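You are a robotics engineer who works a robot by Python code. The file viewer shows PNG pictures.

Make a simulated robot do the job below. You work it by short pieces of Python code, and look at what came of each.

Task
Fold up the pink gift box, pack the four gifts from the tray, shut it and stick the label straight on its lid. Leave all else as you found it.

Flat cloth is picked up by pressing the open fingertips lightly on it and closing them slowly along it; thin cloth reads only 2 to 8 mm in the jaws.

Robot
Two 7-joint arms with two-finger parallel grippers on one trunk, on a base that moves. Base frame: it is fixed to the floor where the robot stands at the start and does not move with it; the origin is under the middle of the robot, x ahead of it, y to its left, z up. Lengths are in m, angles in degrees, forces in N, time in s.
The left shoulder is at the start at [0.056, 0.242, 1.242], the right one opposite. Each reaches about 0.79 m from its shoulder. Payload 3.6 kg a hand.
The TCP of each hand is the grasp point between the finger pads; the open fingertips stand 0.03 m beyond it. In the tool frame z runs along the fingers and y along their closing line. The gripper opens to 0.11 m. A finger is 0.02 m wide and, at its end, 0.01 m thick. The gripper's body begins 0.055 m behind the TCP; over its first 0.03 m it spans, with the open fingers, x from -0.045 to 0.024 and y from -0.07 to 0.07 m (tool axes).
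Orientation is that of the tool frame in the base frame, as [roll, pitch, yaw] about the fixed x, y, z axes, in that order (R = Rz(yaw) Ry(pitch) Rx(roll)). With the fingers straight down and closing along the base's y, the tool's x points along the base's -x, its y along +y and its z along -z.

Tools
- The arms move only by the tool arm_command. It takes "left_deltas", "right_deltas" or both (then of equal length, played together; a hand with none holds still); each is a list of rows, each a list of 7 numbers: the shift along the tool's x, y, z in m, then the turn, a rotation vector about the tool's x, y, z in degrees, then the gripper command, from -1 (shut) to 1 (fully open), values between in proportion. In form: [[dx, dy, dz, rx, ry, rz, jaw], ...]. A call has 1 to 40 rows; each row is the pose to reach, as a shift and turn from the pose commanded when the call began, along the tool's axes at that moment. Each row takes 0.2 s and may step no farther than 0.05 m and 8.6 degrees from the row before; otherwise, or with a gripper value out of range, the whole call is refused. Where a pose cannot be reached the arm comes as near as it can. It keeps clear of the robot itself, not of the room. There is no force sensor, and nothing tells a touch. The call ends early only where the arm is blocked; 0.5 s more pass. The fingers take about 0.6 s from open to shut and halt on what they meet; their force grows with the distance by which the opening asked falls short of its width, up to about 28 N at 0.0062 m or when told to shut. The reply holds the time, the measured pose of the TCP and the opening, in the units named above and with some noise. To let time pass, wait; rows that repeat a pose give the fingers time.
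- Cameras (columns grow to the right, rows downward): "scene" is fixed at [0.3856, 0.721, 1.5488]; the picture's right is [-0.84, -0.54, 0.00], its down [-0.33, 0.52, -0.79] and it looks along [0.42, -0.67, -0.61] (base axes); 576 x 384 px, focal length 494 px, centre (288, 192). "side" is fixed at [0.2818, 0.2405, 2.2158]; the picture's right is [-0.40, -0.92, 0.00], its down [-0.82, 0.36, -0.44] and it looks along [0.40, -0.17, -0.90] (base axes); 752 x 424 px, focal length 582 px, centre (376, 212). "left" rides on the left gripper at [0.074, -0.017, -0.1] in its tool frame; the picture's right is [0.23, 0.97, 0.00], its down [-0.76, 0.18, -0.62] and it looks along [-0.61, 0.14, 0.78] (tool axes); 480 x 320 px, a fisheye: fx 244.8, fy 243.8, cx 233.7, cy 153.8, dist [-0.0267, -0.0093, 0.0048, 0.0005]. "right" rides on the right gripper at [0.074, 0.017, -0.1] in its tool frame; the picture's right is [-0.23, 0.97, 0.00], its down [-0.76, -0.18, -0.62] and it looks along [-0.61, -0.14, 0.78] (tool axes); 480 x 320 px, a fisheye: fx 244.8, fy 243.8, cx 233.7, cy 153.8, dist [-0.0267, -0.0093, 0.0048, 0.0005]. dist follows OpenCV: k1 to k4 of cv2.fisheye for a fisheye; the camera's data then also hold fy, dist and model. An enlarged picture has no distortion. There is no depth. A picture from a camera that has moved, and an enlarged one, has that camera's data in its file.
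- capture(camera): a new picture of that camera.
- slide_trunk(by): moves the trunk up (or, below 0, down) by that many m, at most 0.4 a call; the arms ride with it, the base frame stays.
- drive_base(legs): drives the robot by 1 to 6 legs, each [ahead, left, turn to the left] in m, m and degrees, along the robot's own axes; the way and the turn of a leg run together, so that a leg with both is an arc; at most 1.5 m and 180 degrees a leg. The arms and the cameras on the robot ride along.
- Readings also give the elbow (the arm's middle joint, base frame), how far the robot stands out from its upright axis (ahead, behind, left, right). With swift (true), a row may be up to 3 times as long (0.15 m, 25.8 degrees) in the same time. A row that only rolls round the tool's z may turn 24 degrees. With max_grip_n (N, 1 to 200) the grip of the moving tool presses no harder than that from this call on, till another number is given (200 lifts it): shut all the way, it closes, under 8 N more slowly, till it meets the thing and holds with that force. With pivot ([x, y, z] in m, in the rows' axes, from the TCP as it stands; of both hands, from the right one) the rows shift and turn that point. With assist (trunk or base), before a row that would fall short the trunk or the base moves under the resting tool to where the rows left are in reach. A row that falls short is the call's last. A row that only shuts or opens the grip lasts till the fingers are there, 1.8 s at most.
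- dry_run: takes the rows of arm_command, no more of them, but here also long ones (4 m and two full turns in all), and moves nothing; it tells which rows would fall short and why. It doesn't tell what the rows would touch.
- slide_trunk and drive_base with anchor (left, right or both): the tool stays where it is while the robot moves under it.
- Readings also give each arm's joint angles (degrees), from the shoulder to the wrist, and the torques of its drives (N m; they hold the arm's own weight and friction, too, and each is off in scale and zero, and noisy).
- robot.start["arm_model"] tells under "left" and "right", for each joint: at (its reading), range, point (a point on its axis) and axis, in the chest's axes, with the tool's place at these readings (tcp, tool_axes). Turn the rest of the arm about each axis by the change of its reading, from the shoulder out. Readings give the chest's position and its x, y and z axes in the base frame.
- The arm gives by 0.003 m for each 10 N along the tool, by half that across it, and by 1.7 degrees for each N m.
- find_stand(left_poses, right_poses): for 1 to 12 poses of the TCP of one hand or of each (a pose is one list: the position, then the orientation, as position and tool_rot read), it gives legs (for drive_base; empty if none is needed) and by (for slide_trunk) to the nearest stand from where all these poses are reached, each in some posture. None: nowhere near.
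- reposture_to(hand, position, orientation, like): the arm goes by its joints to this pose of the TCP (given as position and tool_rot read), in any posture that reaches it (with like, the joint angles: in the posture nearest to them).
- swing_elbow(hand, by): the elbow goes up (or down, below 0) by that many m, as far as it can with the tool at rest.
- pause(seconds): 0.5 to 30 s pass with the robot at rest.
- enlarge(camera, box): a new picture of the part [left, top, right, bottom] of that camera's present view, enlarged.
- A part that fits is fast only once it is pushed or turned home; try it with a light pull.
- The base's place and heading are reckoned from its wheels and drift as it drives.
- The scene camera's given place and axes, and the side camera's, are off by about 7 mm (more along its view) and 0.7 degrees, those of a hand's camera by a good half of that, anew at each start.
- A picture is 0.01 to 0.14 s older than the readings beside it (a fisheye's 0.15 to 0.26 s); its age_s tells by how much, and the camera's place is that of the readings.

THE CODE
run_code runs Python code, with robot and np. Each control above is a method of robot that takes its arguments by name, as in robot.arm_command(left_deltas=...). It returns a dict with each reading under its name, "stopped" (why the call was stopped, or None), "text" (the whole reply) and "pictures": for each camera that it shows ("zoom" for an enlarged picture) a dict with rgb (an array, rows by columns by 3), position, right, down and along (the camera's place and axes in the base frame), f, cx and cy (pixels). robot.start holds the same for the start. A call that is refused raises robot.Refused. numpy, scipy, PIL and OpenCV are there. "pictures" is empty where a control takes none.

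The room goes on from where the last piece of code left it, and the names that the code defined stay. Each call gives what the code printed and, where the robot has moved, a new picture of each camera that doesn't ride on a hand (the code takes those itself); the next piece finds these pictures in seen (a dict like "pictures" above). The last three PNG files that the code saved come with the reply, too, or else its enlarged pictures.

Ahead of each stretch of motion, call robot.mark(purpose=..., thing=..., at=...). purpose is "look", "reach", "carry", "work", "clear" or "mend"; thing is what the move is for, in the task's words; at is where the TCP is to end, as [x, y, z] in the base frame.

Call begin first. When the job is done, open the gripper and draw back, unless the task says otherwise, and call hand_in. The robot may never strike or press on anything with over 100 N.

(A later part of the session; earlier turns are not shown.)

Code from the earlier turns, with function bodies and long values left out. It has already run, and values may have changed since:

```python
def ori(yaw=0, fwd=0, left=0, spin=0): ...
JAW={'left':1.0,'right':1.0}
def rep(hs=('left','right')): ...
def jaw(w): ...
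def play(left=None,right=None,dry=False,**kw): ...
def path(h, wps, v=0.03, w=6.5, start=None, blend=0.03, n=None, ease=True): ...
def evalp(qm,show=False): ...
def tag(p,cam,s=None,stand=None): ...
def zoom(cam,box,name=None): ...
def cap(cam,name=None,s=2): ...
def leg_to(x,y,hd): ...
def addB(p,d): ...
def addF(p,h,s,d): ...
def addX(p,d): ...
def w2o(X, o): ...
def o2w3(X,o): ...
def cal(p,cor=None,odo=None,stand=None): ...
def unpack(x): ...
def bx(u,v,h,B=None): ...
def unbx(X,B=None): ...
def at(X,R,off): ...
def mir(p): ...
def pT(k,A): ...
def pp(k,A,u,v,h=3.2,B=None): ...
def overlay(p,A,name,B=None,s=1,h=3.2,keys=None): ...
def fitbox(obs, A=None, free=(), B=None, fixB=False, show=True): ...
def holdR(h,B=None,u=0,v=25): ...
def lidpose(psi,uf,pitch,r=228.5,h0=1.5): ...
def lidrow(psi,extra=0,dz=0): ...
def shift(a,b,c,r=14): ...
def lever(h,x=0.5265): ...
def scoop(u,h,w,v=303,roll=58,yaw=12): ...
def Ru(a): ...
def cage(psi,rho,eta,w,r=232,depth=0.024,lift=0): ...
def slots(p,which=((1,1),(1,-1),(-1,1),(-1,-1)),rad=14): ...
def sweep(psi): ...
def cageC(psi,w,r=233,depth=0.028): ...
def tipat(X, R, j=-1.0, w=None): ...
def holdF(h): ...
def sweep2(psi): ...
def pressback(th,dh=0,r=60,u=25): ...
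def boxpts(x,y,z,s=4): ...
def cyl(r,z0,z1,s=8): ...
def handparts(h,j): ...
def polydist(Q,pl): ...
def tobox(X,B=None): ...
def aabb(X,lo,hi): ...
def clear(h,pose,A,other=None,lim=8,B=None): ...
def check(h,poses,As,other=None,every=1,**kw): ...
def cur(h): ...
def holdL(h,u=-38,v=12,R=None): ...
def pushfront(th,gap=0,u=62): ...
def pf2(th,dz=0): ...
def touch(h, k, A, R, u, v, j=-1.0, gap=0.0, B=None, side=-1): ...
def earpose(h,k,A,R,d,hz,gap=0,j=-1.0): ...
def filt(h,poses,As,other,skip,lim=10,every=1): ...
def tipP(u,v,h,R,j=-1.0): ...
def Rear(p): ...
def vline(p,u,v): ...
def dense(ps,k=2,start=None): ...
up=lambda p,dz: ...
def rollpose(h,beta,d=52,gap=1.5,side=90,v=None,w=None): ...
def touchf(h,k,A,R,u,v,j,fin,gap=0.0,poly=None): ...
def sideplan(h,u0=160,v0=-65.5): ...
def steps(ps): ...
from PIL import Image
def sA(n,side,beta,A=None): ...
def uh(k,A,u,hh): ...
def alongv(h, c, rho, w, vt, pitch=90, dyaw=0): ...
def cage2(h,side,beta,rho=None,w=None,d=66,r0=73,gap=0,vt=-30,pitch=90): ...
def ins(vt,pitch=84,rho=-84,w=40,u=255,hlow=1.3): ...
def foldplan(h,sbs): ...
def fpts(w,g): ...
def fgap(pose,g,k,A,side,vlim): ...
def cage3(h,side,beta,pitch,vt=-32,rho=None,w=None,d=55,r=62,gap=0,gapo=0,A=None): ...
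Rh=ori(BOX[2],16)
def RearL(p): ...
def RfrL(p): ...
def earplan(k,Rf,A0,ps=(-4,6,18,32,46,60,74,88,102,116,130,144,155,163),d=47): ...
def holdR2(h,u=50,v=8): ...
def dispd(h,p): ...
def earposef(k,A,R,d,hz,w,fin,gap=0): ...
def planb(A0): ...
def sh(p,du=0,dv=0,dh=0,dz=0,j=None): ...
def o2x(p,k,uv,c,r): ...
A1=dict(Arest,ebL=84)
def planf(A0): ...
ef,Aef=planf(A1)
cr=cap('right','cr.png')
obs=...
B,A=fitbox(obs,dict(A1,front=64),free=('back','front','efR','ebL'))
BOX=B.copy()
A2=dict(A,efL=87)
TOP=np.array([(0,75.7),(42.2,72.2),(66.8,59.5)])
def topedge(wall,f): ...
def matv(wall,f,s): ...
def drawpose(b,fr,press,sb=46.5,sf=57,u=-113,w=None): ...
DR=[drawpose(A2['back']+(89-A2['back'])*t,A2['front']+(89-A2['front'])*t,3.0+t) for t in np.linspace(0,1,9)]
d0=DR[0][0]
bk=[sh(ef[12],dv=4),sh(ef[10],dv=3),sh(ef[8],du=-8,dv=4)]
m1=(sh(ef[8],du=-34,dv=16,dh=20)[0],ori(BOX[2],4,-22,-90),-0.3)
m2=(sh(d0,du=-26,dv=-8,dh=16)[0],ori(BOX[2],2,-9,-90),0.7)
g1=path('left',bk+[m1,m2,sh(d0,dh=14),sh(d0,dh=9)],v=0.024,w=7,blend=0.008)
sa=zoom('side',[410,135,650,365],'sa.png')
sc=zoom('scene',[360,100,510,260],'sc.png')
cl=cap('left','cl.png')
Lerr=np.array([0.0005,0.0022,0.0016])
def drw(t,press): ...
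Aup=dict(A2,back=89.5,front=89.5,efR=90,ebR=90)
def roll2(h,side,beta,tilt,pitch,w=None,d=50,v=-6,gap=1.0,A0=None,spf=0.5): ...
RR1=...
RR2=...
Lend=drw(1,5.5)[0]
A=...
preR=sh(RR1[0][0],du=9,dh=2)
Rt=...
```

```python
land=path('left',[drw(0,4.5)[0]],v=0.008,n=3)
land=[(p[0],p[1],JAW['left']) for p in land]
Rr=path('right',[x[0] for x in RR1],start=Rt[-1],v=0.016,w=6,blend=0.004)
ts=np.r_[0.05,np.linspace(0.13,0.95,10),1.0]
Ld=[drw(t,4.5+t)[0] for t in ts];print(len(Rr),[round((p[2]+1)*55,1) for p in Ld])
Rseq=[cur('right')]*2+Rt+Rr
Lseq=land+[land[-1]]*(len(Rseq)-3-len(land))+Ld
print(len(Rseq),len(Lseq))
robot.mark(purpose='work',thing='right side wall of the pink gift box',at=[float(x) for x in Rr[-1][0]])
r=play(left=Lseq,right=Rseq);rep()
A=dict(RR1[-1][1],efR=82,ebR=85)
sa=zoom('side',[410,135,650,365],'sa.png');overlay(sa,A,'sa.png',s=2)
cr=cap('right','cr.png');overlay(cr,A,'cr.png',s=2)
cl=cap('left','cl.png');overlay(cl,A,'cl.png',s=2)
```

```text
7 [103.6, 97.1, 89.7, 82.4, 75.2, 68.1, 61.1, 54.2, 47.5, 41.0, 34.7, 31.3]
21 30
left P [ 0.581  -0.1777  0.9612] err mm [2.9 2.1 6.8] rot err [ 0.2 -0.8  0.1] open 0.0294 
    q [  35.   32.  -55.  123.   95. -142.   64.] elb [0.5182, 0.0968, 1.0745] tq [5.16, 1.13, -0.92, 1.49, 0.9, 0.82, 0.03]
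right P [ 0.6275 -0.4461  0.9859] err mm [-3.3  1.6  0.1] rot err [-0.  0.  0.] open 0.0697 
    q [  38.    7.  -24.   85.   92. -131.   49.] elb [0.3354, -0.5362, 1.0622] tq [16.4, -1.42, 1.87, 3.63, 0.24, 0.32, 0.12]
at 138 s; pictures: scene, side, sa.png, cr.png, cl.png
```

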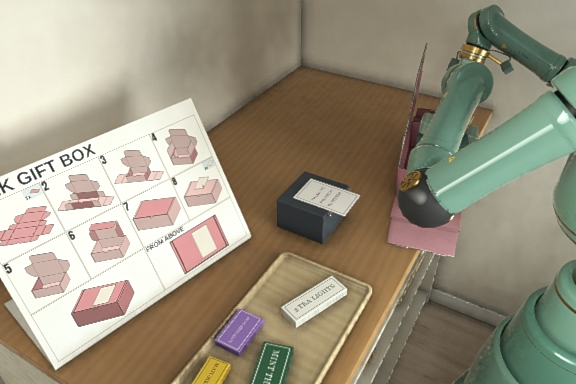

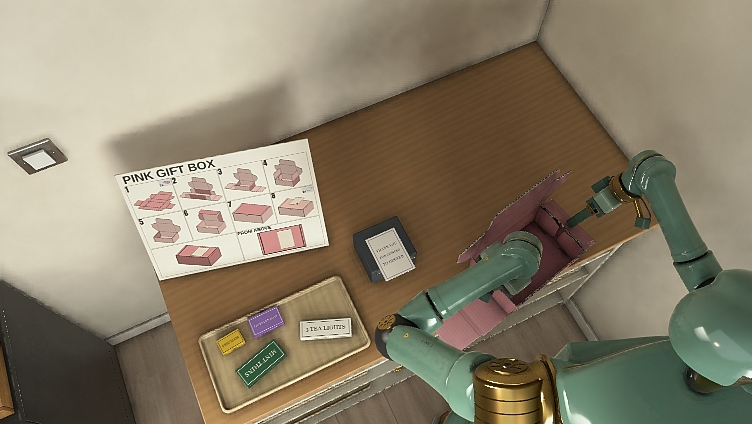

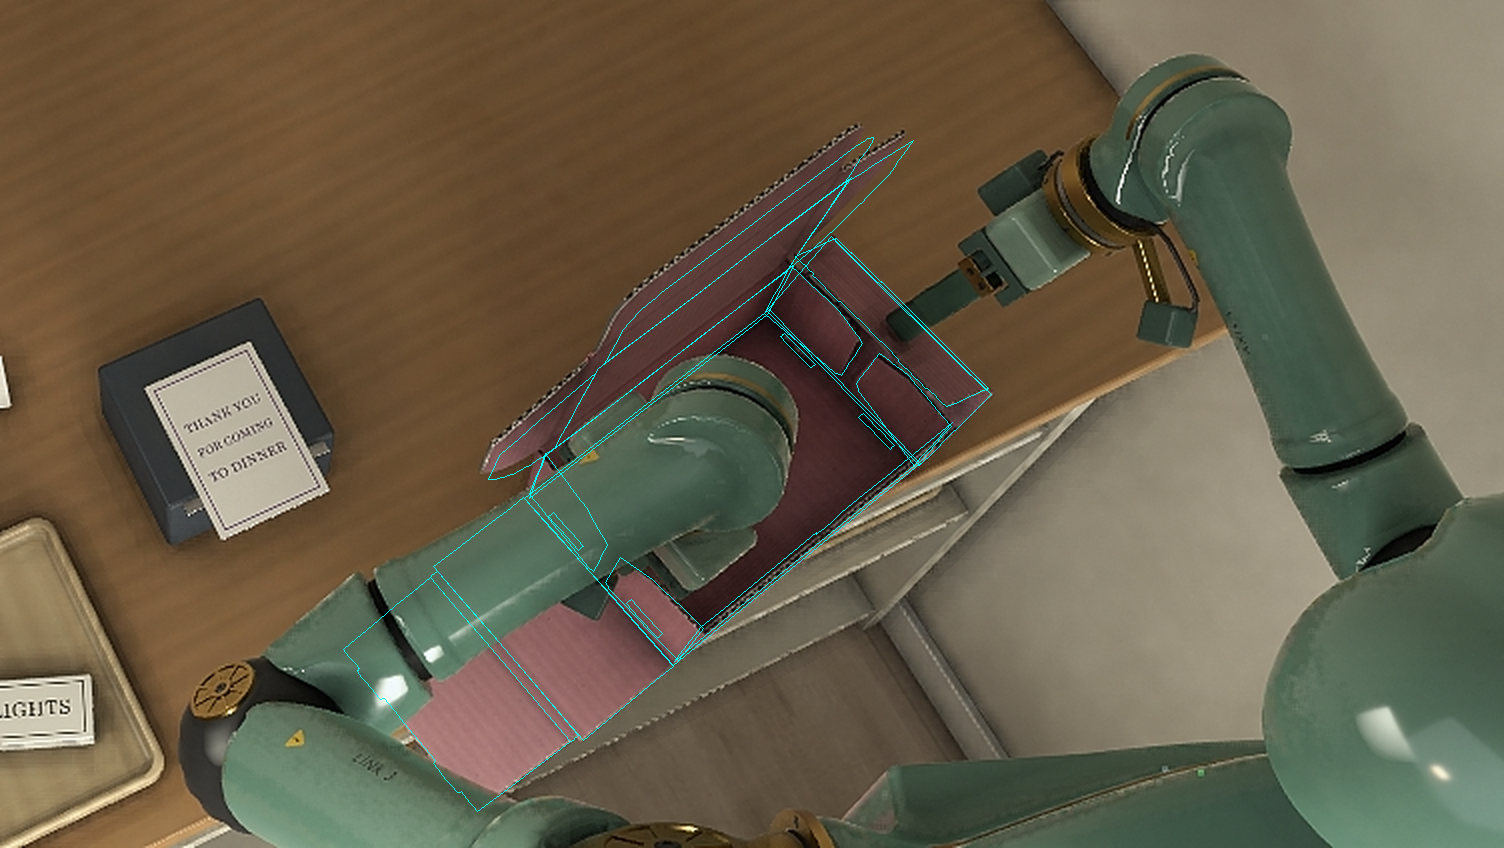

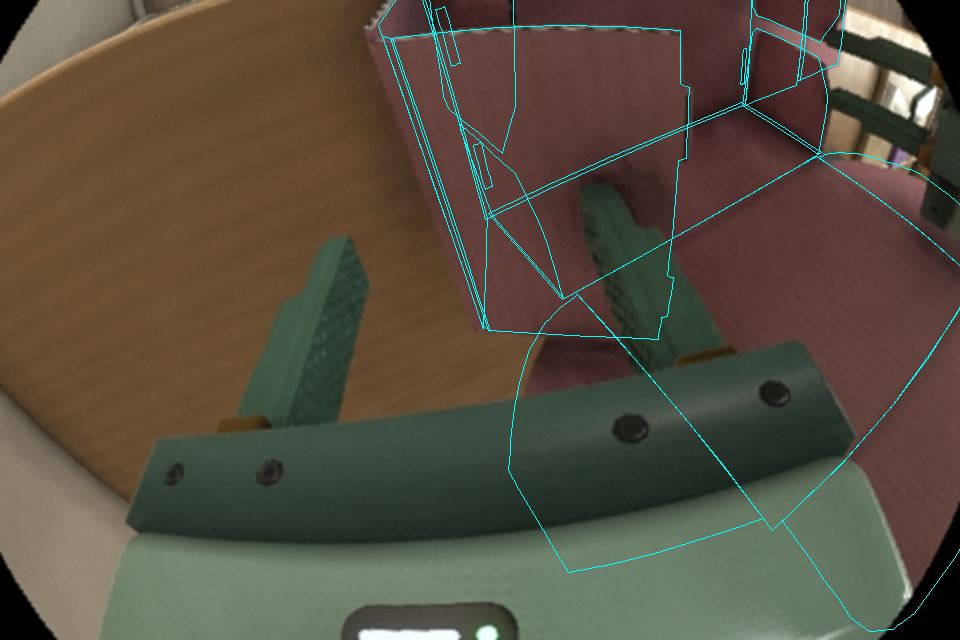

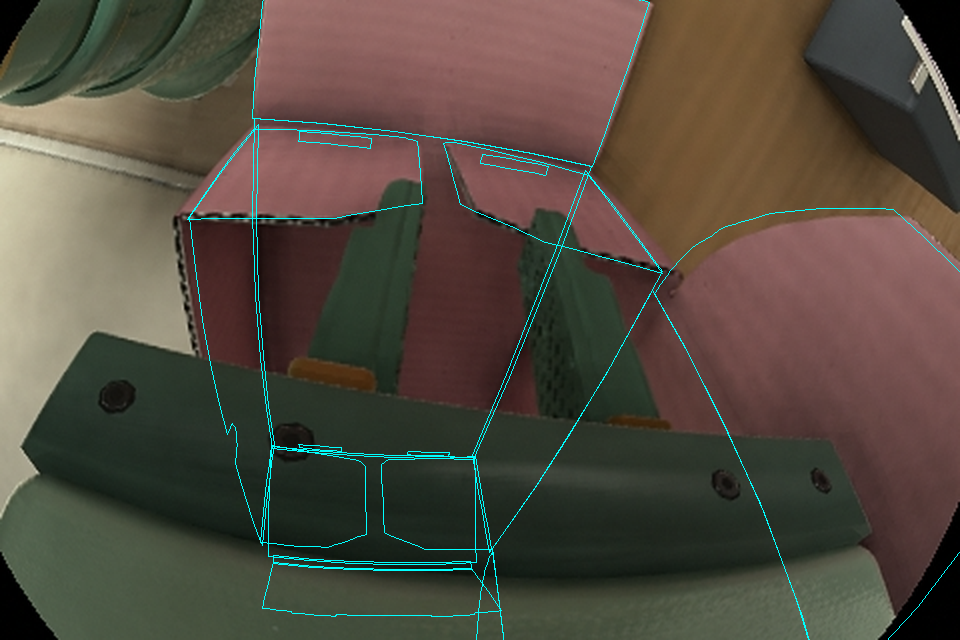

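```python
Aup.update(back=87,front=88.5)
Rs=path('right',[sh(x[0],du=1.6,dv=2) for x in RR2[:7]],v=0.013,w=5,blend=0.003)
print([round((p[2]+1)*55,1) for p in Rs])
robot.mark(purpose='work',thing='right inner wall of the pink gift box',at=[float(x) for x in Rs[-1][0]])
r=play(right=Rs);rep()
A=dict(RR2[6][1],back=87,front=88.5)
sa=zoom('side',[500,170,640,280],'sa.png');overlay(sa,A,'sa.png',s=2)
cr=cap('right','cr.png');overlay(cr,A,'cr.png',s=2)
cl=cap('left','cl.png');overlay(cl,A,'cl.png',s=2)
```

```text
[70.6, 71.8, 71.0, 68.4, 59.7, 57.0, 54.5, 47.2, 40.2, 37.0]
left P [ 0.581  -0.178   0.9613] err mm [2.9 1.8 6.9] rot err [ 0.1 -0.8  0.1] open 0.0294 
    q [  35.   32.  -55.  123.   95. -142.   64.] elb [0.5182, 0.0968, 1.0745] tq [4.66, 1.78, -1.1, 2.1, 0.98, 0.77, -0.03]
right P [ 0.6171 -0.388   0.9307] err mm [-2.5  1.8  1.1] rot err [-0.1 -0.2  0.2] open 0.0353 
    q [  33.    2.  -36.   88.   68. -124.   50.] elb [0.3206, -0.4982, 1.0425] tq [12.39, -2.54, 1.81, 2.92, -0.02, -0.13, -0.04]
at 140 s; pictures: scene, side, sa.png, cr.png, cl.png
```

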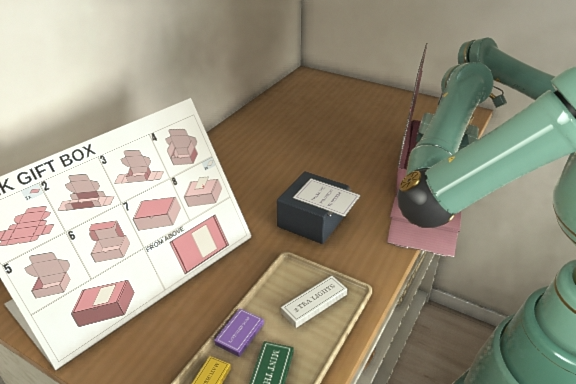

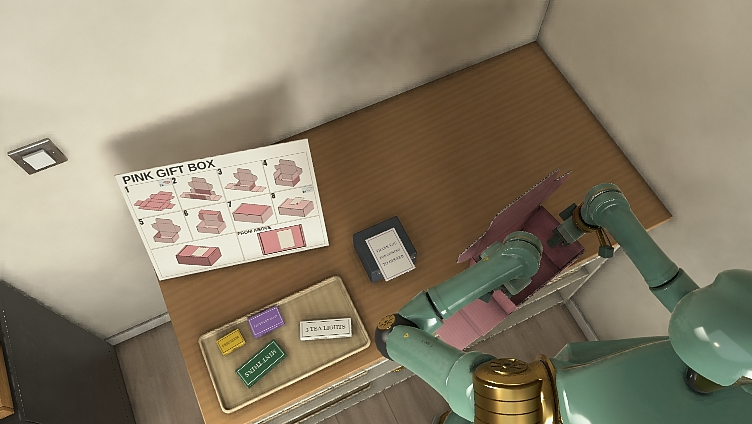

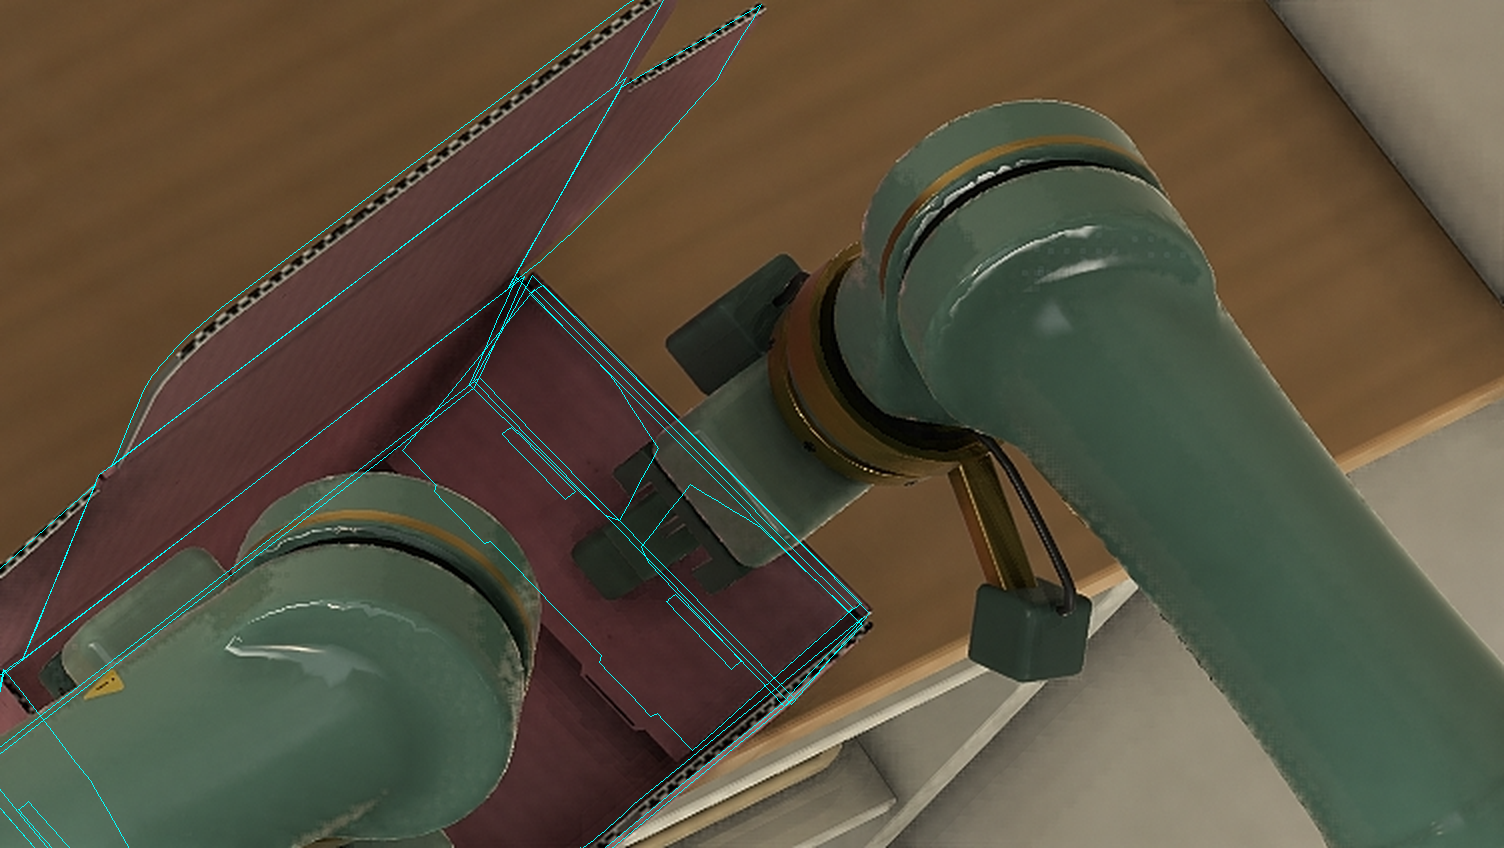

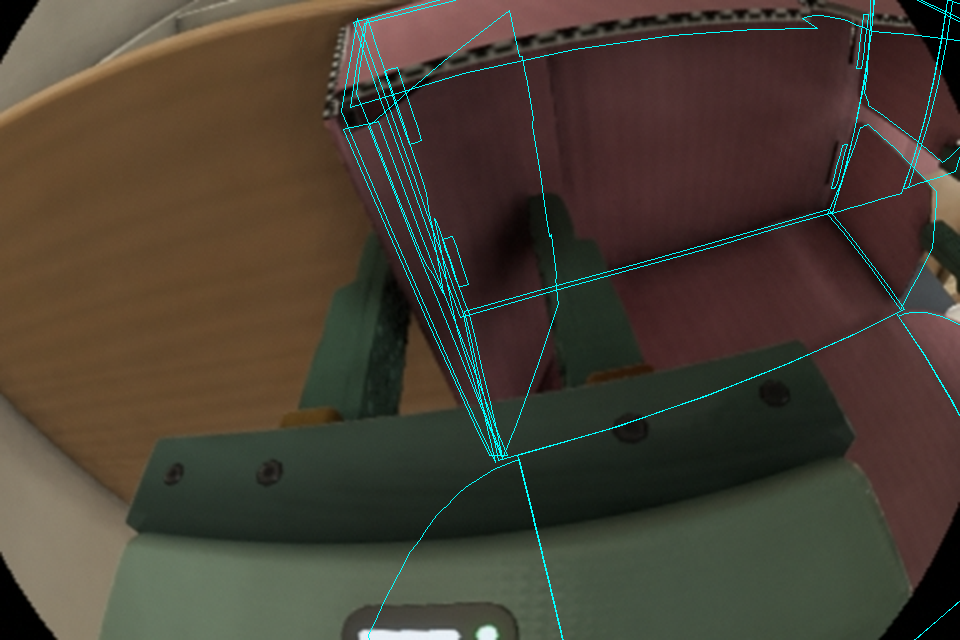

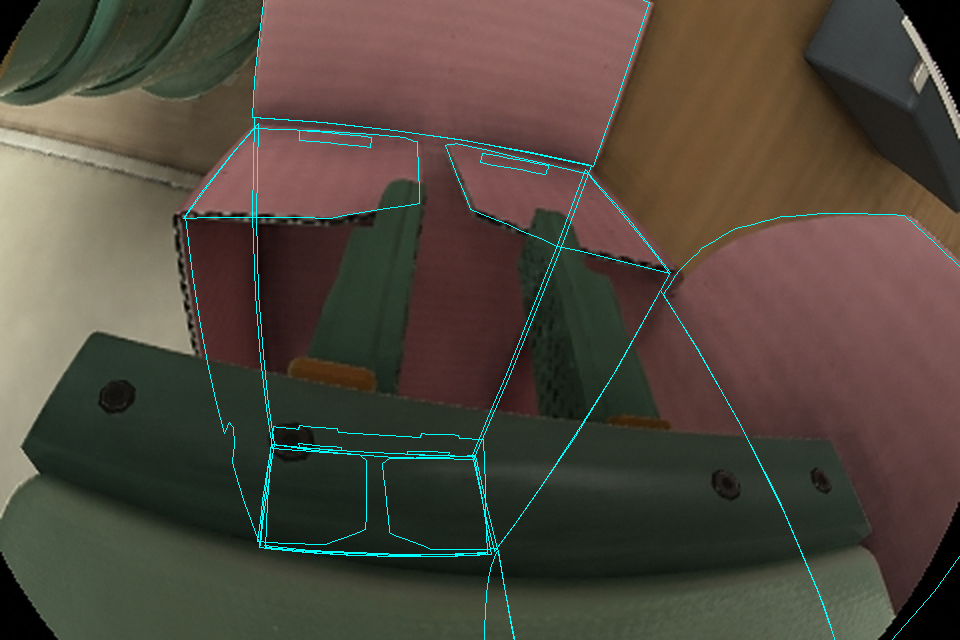

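```python
Rp=ori(BOX[2],10,0)
def pinch(hh,w,u=111.8,v=-4,R=None): 
    R=Rp if R is None else R;return at(bx(u,v,hh),R,[0,0,0.03]),R,(jaw(w/1000) if w>0 else -1.0)
Rs=path('right',[sh(x[0],du=1.8,dv=2) for x in RR2[7:]]+[pinch(29,11)],v=0.008,w=4,blend=0.002,n=5)
print([round((p[2]+1)*55,1) for p in Rs])
Rs+=[pinch(29,0)]
robot.mark(purpose='work',thing='right inner wall of the pink gift box',at=[float(x) for x in pinch(20,0)[0]])
r=play(right=Rs,max_grip_n=12);print(r['text']);rep(('right',))
z0=zoom('right',[130,0,330,200],'z0.png')
r=play(right=[pinch(26,0),pinch(23,0),pinch(20,0)]);print(r['text']);rep()
z1=zoom('right',[130,0,330,200],'z1.png')
A=dict(Aup,sideR=90,spR=90,inR=90)
sa=zoom('side',[520,190,600,270],'sa.png')
Image.fromarray(np.hstack([z0['rgb'],z1['rgb']])).resize((1920,960),Image.LANCZOS).save('z1.png')
```

```text
[33.7, 27.6, 20.5, 14.3, 11.0]
time_s: 141.4
left_position: [0.5807, -0.1768, 0.9626]
left_tool_rot: [172.1, 0.2, 103.9]
left_opening: 0.0295
left_joint angles: [35.1, 32.4, -54.9, 122.5, 94.4, -142.4, 63.9]
left_joint torques: [4.89, 1.82, -1.55, 1.9, 1.19, 0.65, 0.07]
left_elbow: [0.5182, 0.0968, 1.0745]
right_position: [0.6178, -0.3917, 0.9224]
right_tool_rot: [179.0, 10.3, -166.1]
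right_opening: 0.0227
right_joint angles: [33.2, 1.9, -38.7, 87.4, 62.7, -122.6, 49.7]
right_joint torques: [12.74, 3.82, 3.46, 0.18, -1.63, -2.2, -0.23]
right_elbow: [0.3232, -0.4945, 1.0414]
right joints allow a turn about the tool's z of: [70.0, -230.0]
trunk travel left (down, up): [-0.417, 0.347]
robot x, y, heading: [0.1997, -0.2008, -19.9]
stands out: [0.503, 0.305, 0.463, 0.308]
chest position: [0.2185, -0.2098, 1.3021]
chest axes: [[0.9379, -0.3412, -0.062], [0.3418, 0.9398, -0.0007], [0.0586, -0.0205, 0.9981]]
right P [ 0.6178 -0.3917  0.9224] err mm [-4.   6.7  3.9] rot err [ 1.  -0.1  0.3] open 0.0227 
    q [  33.    2.  -39.   87.   63. -123.   50.] elb [0.3232, -0.4945, 1.0414] tq [12.74, 3.82, 3.46, 0.18, -1.63, -2.2, -0.23]
time_s: 142.6
left_position: [0.5804, -0.1763, 0.9626]
left_tool_rot: [172.1, 0.3, 103.9]
left_opening: 0.0295
left_joint angles: [35.1, 32.4, -54.9, 122.5, 94.4, -142.5, 63.9]
left_joint torques: [5.15, 1.71, -1.26, 2.43, 1.3, 0.84, 0.0]
left_elbow: [0.5182, 0.0968, 1.0745]
right_position: [0.62, -0.3912, 0.9188]
right_tool_rot: [178.6, 10.4, -166.2]
right_opening: 0.0245
right_joint angles: [33.2, 2.1, -39.1, 86.4, 61.9, -120.4, 48.3]
right_joint torques: [7.94, 6.73, 2.21, -1.58, -1.92, -2.56, -0.14]
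right_elbow: [0.3222, -0.4977, 1.0403]
right joints allow a turn about the tool's z of: [70.0, -230.0]
trunk travel left (down, up): [-0.417, 0.347]
robot x, y, heading: [0.1998, -0.2009, -19.9]
stands out: [0.504, 0.305, 0.463, 0.307]
chest position: [0.218, -0.2094, 1.302]
chest axes: [[0.9379, -0.3413, -0.0615], [0.3419, 0.9397, -0.001], [0.0581, -0.0201, 0.9981]]
left P [ 0.5804 -0.1763  0.9626] err mm [2.3 3.5 8.2] rot err [-0.1 -1.   0.1] open 0.0295 
    q [  35.   32.  -55.  122.   94. -142.   64.] elb [0.5182, 0.0968, 1.0745] tq [5.15, 1.71, -1.26, 2.43, 1.3, 0.84, 0.0]
right P [ 0.62   -0.3912  0.9188] err mm [-1.8  7.2  9.3] rot err [ 1.4 -0.1  0.2] open 0.0245 
    q [  33.    2.  -39.   86.   62. -120.   48.] elb [0.3222, -0.4977, 1.0403] tq [7.94, 6.73, 2.21, -1.58, -1.92, -2.56, -0.14]
at 143 s; pictures: scene, side, z0.png, sa.png, z1.png
```

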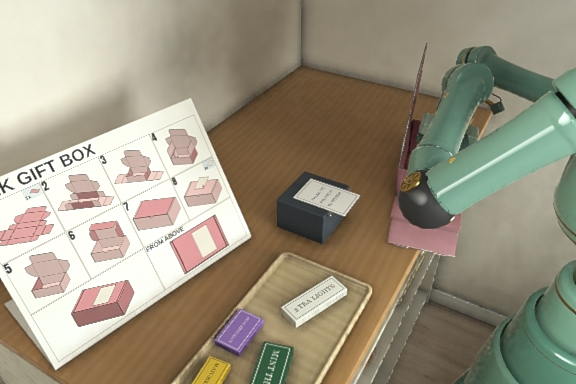

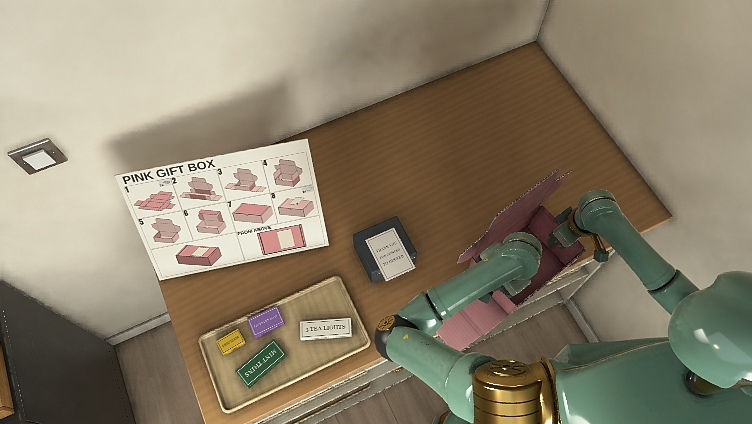

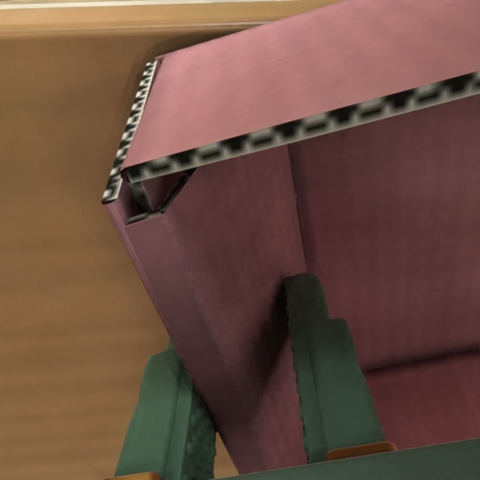

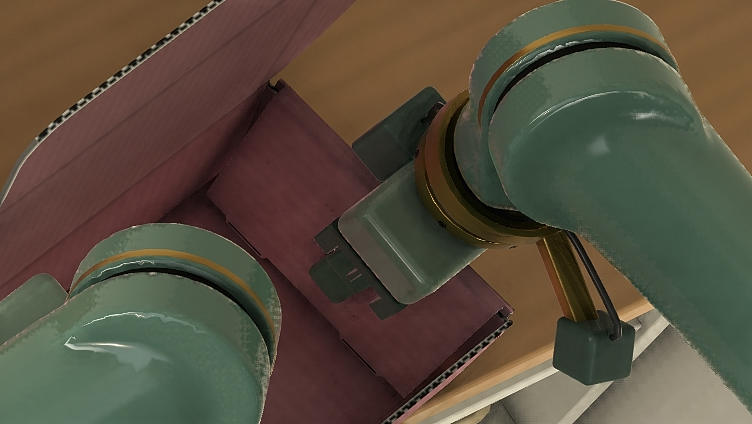

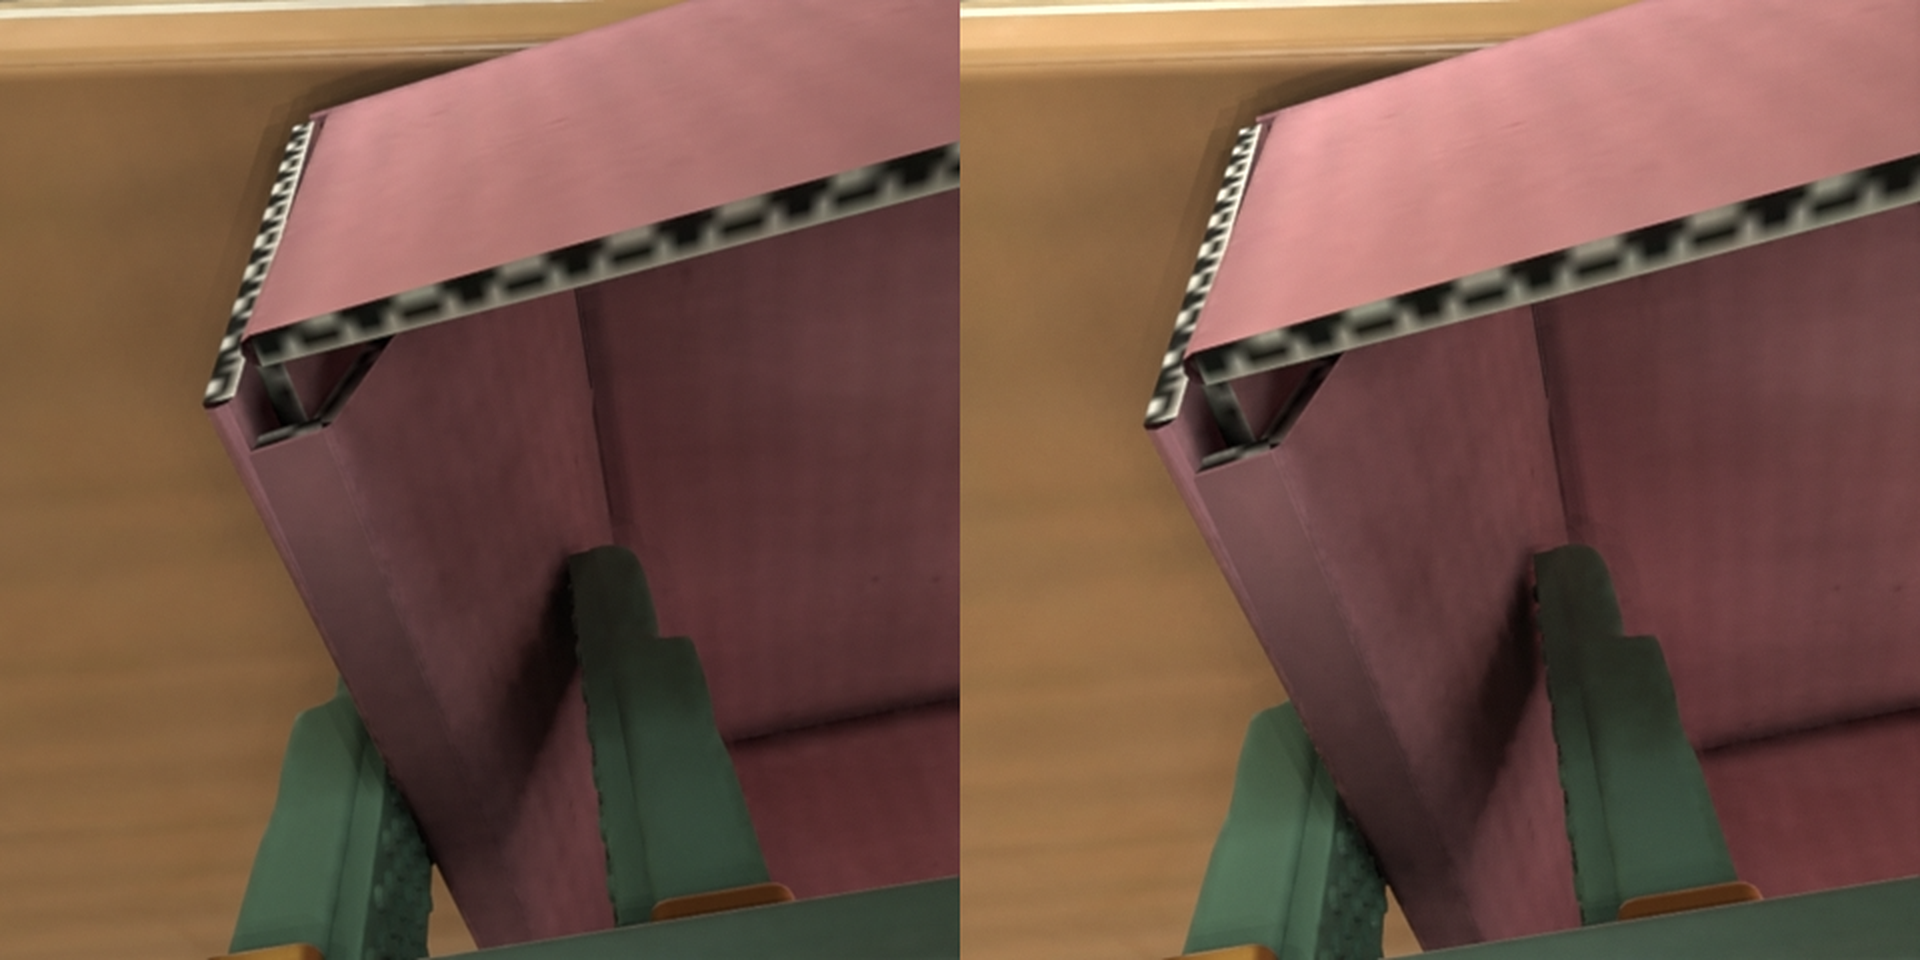

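```python
def pw(hh,w,wa=None): 
    wa=w if wa is None else wa;return pinch(hh,w,u=114.7-wa/2+2.6)
Rs=[pw(28,24.5),pw(30,28.5),pw(23,32),pw(15,35.5),pw(15,31),pw(15,26,28),pw(15.3,21,24),pw(15.6,16,20),pw(16,11,15),pw(16,6,11),pw(16,0,10)]
robot.mark(purpose='work',thing='right inner wall of the pink gift box',at=[float(x) for x in Rs[-1][0]])
r=play(right=Rs,max_grip_n=200);rep()
z1=zoom('right',[130,0,330,200],'z1.png')
sa=zoom('side',[520,190,600,270],'sa.png')
Image.fromarray(z1['rgb']).resize((960,960),Image.LANCZOS).save('z1.png')
```

```text
left P [ 0.5808 -0.1787  0.9618] err mm [2.7 1.1 7.4] rot err [ 0.1 -0.8  0.2] open 0.0291 
    q [  35.   32.  -55.  122.   95. -142.   64.] elb [0.5216, 0.0938, 1.0741] tq [4.7, 1.43, -0.42, 1.45, 0.87, 0.63, -0.06]
right P [ 0.6208 -0.3972  0.9082] err mm [-1.1  1.7  2.7] rot err [0.  0.2 0.2] open 0.0088 
    q [  33.    2.  -40.   85.   60. -119.   47.] elb [0.3221, -0.4988, 1.0427] tq [13.28, -4.66, 1.88, 2.82, 0.16, 0.54, 0.1]
at 145 s; pictures: scene, side, sa.png, z1.png
```

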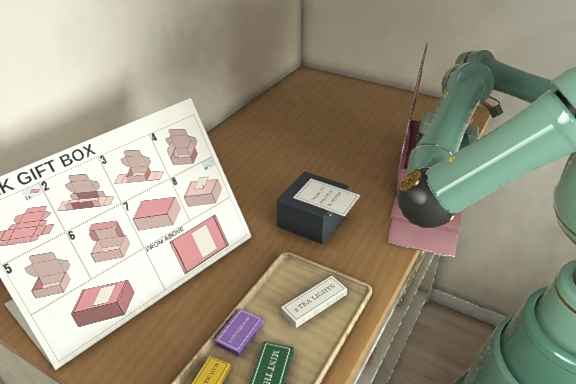

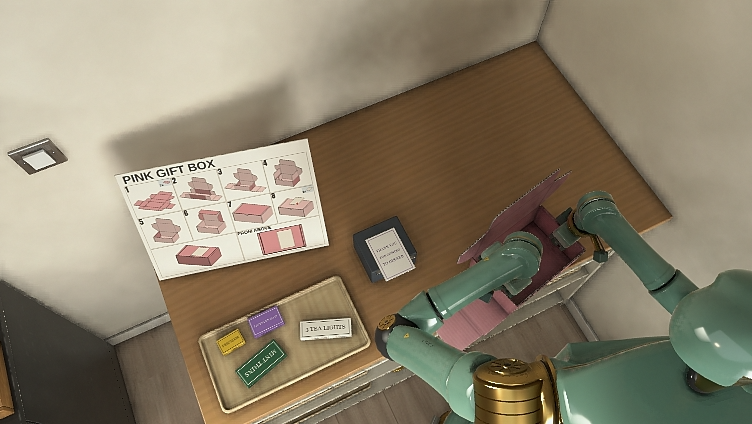

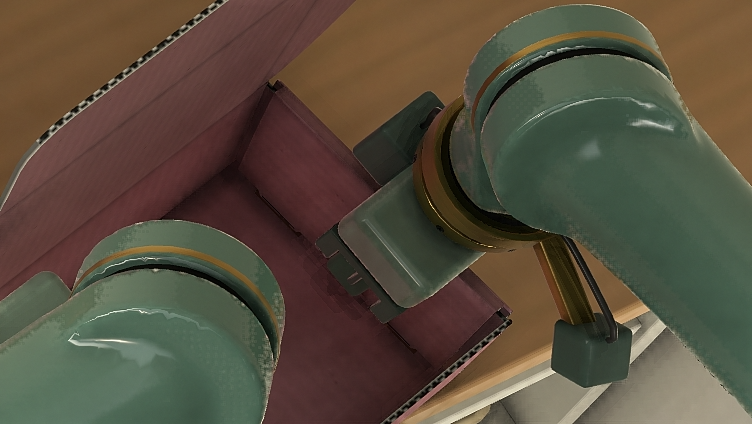

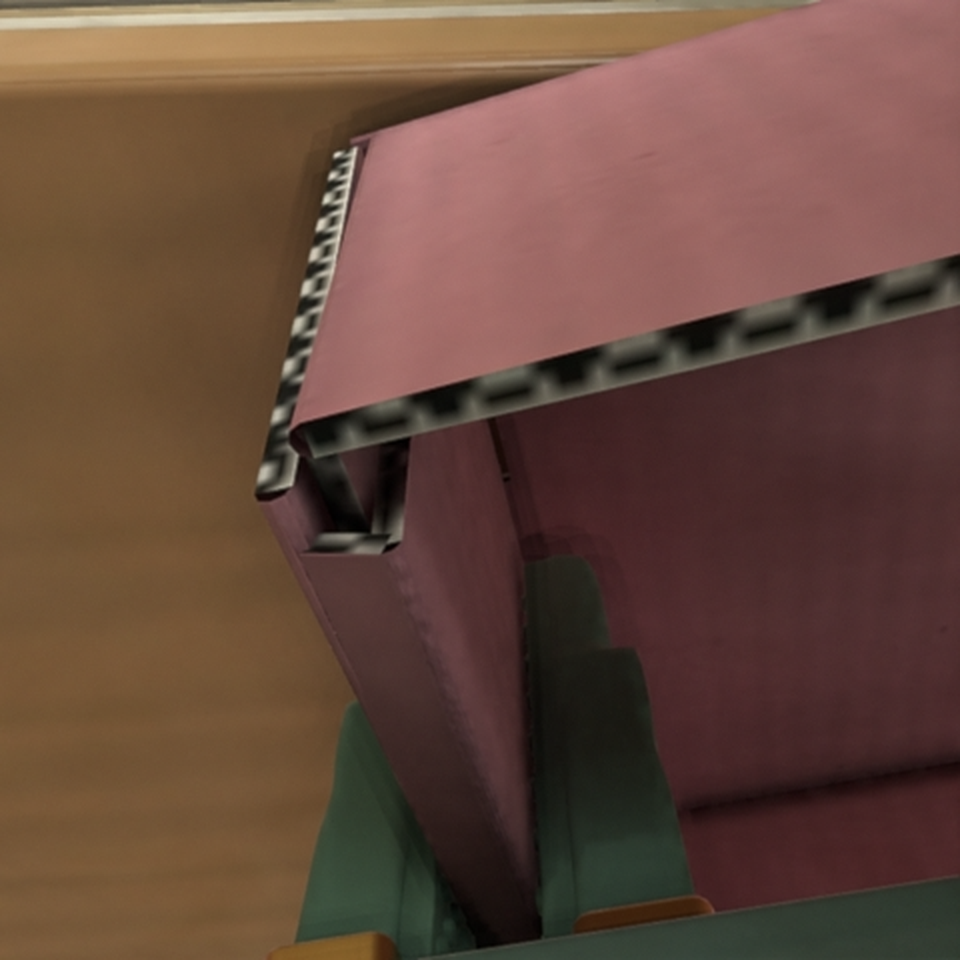

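```python
piv=bx(112.3,-7.5,35.7)
def palm(pit,dh=0): R=ori(BOX[2],pit,0);return at(piv+[0,0,dh/1000],R,[0,0,0.010]),R,-1.0
for pit,dh in((10,0),(24,-2),(24,-10)):
    p=palm(pit,dh);print(unbx(p[0]+p[1]@[0,0,0.03]).round(1),unbx(p[0]+p[1]@[0.024,0,-0.055]).round(1))
Rs=[palm(12),palm(16,-0.5),palm(20,-1),palm(24,-2),palm(24,-5),palm(24,-8),palm(24,-11)]
robot.mark(purpose='work',thing='right inner wall of the pink gift box',at=[float(x) for x in Rs[-1][0]])
r=play(right=Rs,max_grip_n=7);print(r['text']);rep()
z1=zoom('right',[130,0,330,200],'z1.png')
sa=zoom('side',[520,190,600,270],'sa.png')
cr=cap('right','cr.png')
Image.fromarray(z1['rgb']).resize((960,960),Image.LANCZOS).save('z1.png')
```

```text
[112.3  -4.   16. ] [112.3 -42.4  95.5]
[112.3   0.6  15.4] [112.3 -55.9  83.3]
[112.3   0.6   7.4] [112.3 -55.9  75.3]
time_s: 146.9
left_position: [0.5807, -0.1786, 0.9618]
left_tool_rot: [172.3, 0.1, 103.7]
left_opening: 0.0291
left_joint angles: [35.1, 32.4, -55.0, 122.5, 94.5, -142.5, 63.9]
left_joint torques: [4.62, 1.58, -0.69, 1.62, 0.91, 0.55, 0.11]
left_elbow: [0.5216, 0.0938, 1.0741]
right_position: [0.6191, -0.3986, 0.8996]
right_tool_rot: [-179.8, 23.7, -166.7]
right_opening: 0.0095
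right_joint angles: [27.0, 8.9, -42.1, 94.0, 48.2, -98.4, 40.5]
right_joint torques: [4.23, 0.44, 0.15, 0.25, 0.2, -0.48, -0.24]
right_elbow: [0.2803, -0.5197, 1.023]
right joints allow a turn about the tool's z of: [70.0, -270.0]
trunk travel left (down, up): [-0.417, 0.347]
robot x, y, heading: [0.1997, -0.2009, -19.9]
stands out: [0.492, 0.305, 0.462, 0.339]
chest position: [0.2183, -0.2102, 1.3029]
chest axes: [[0.9378, -0.3415, -0.0627], [0.3421, 0.9397, 0.0], [0.0589, -0.0214, 0.998]]
left P [ 0.5807 -0.1786  0.9618] err mm [2.6 1.2 7.4] rot err [ 0.1 -0.8 -0.1] open 0.0291 
    q [  35.   32.  -55.  122.   94. -142.   64.] elb [0.5216, 0.0938, 1.0741] tq [4.62, 1.58, -0.69, 1.62, 0.91, 0.55, 0.11]
right P [ 0.6191 -0.3986  0.8996] err mm [-0.5  0.9  5.8] rot err [-0.2  0.2 -0.6] open 0.0095 
    q [ 27.   9. -42.  94.  48. -98.  40.] elb [0.2803, -0.5197, 1.023] tq [4.23, 0.44, 0.15, 0.25, 0.2, -0.48, -0.24]
at 147 s; pictures: scene, side, sa.png, cr.png, z1.png
```

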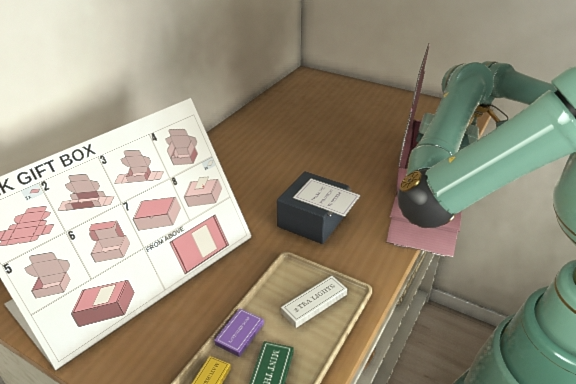

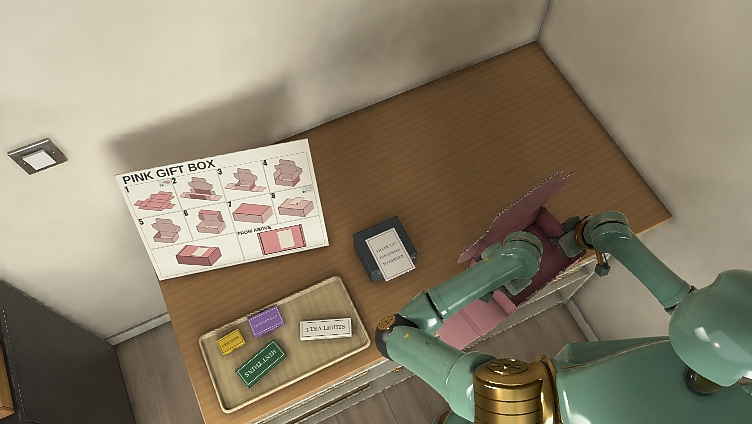

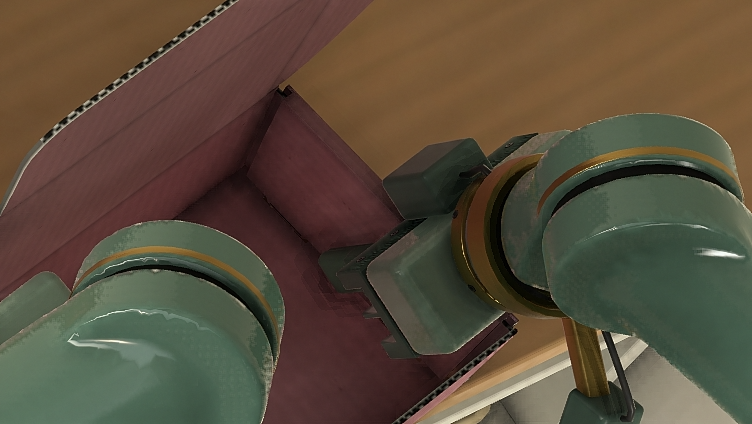

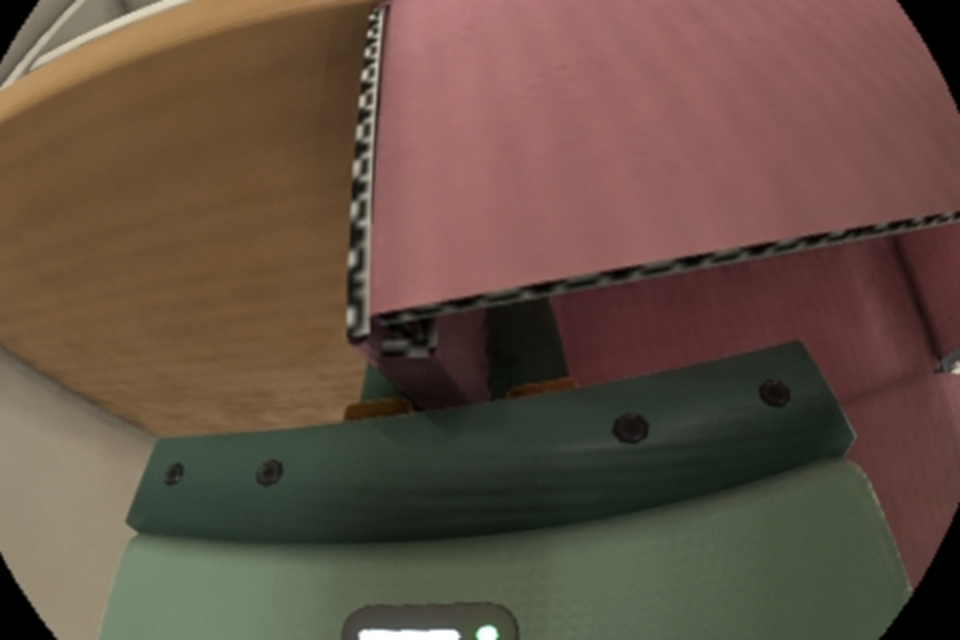

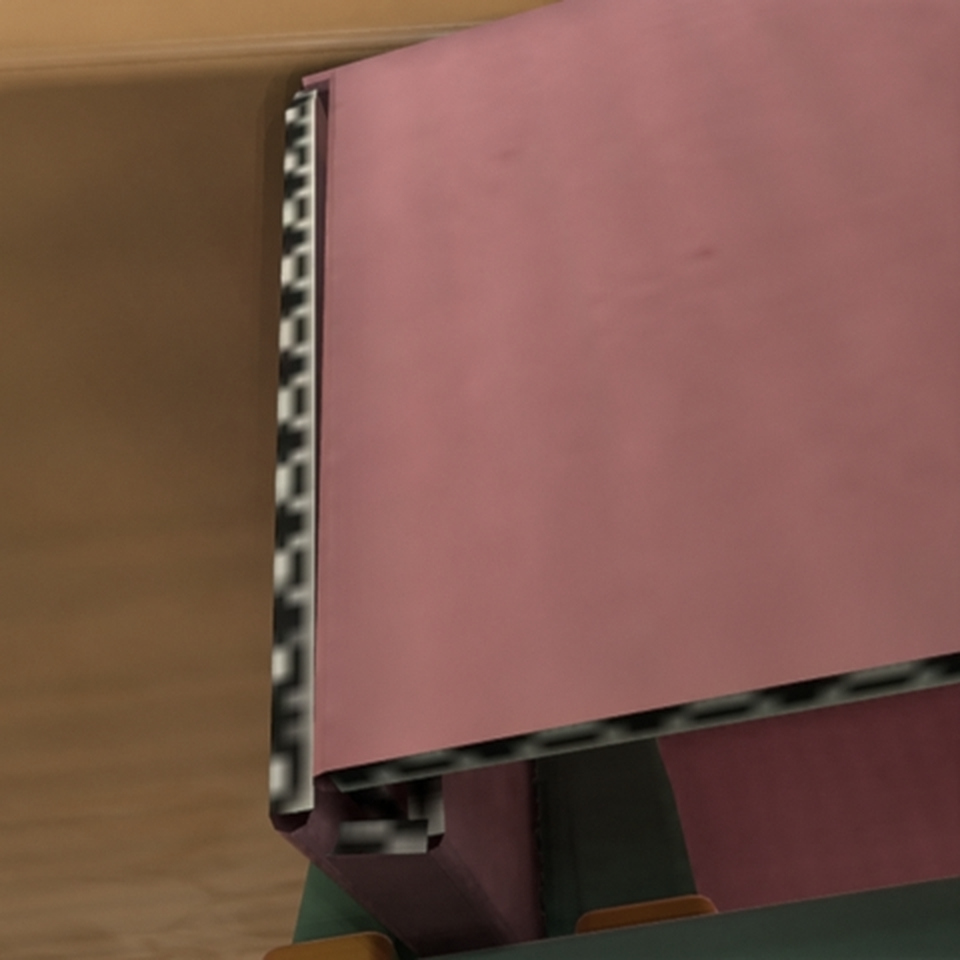

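```python
sa=zoom('side',[535,210,575,250],'sa.png');Image.fromarray(sa['rgb']).resize((1504,848),Image.LANCZOS).save('sa.png')
z1=zoom('right',[160,130,260,230],'z1.png');Image.fromarray(z1['rgb']).resize((960,960),Image.LANCZOS).save('z1.png')
z2=zoom('scene',[395,95,495,165],'z2.png');Image.fromarray(z2['rgb']).resize((1152,768),Image.LANCZOS).save('z2.png')
```

```text
at 147 s; pictures: sa.png, z1.png, z2.png
```

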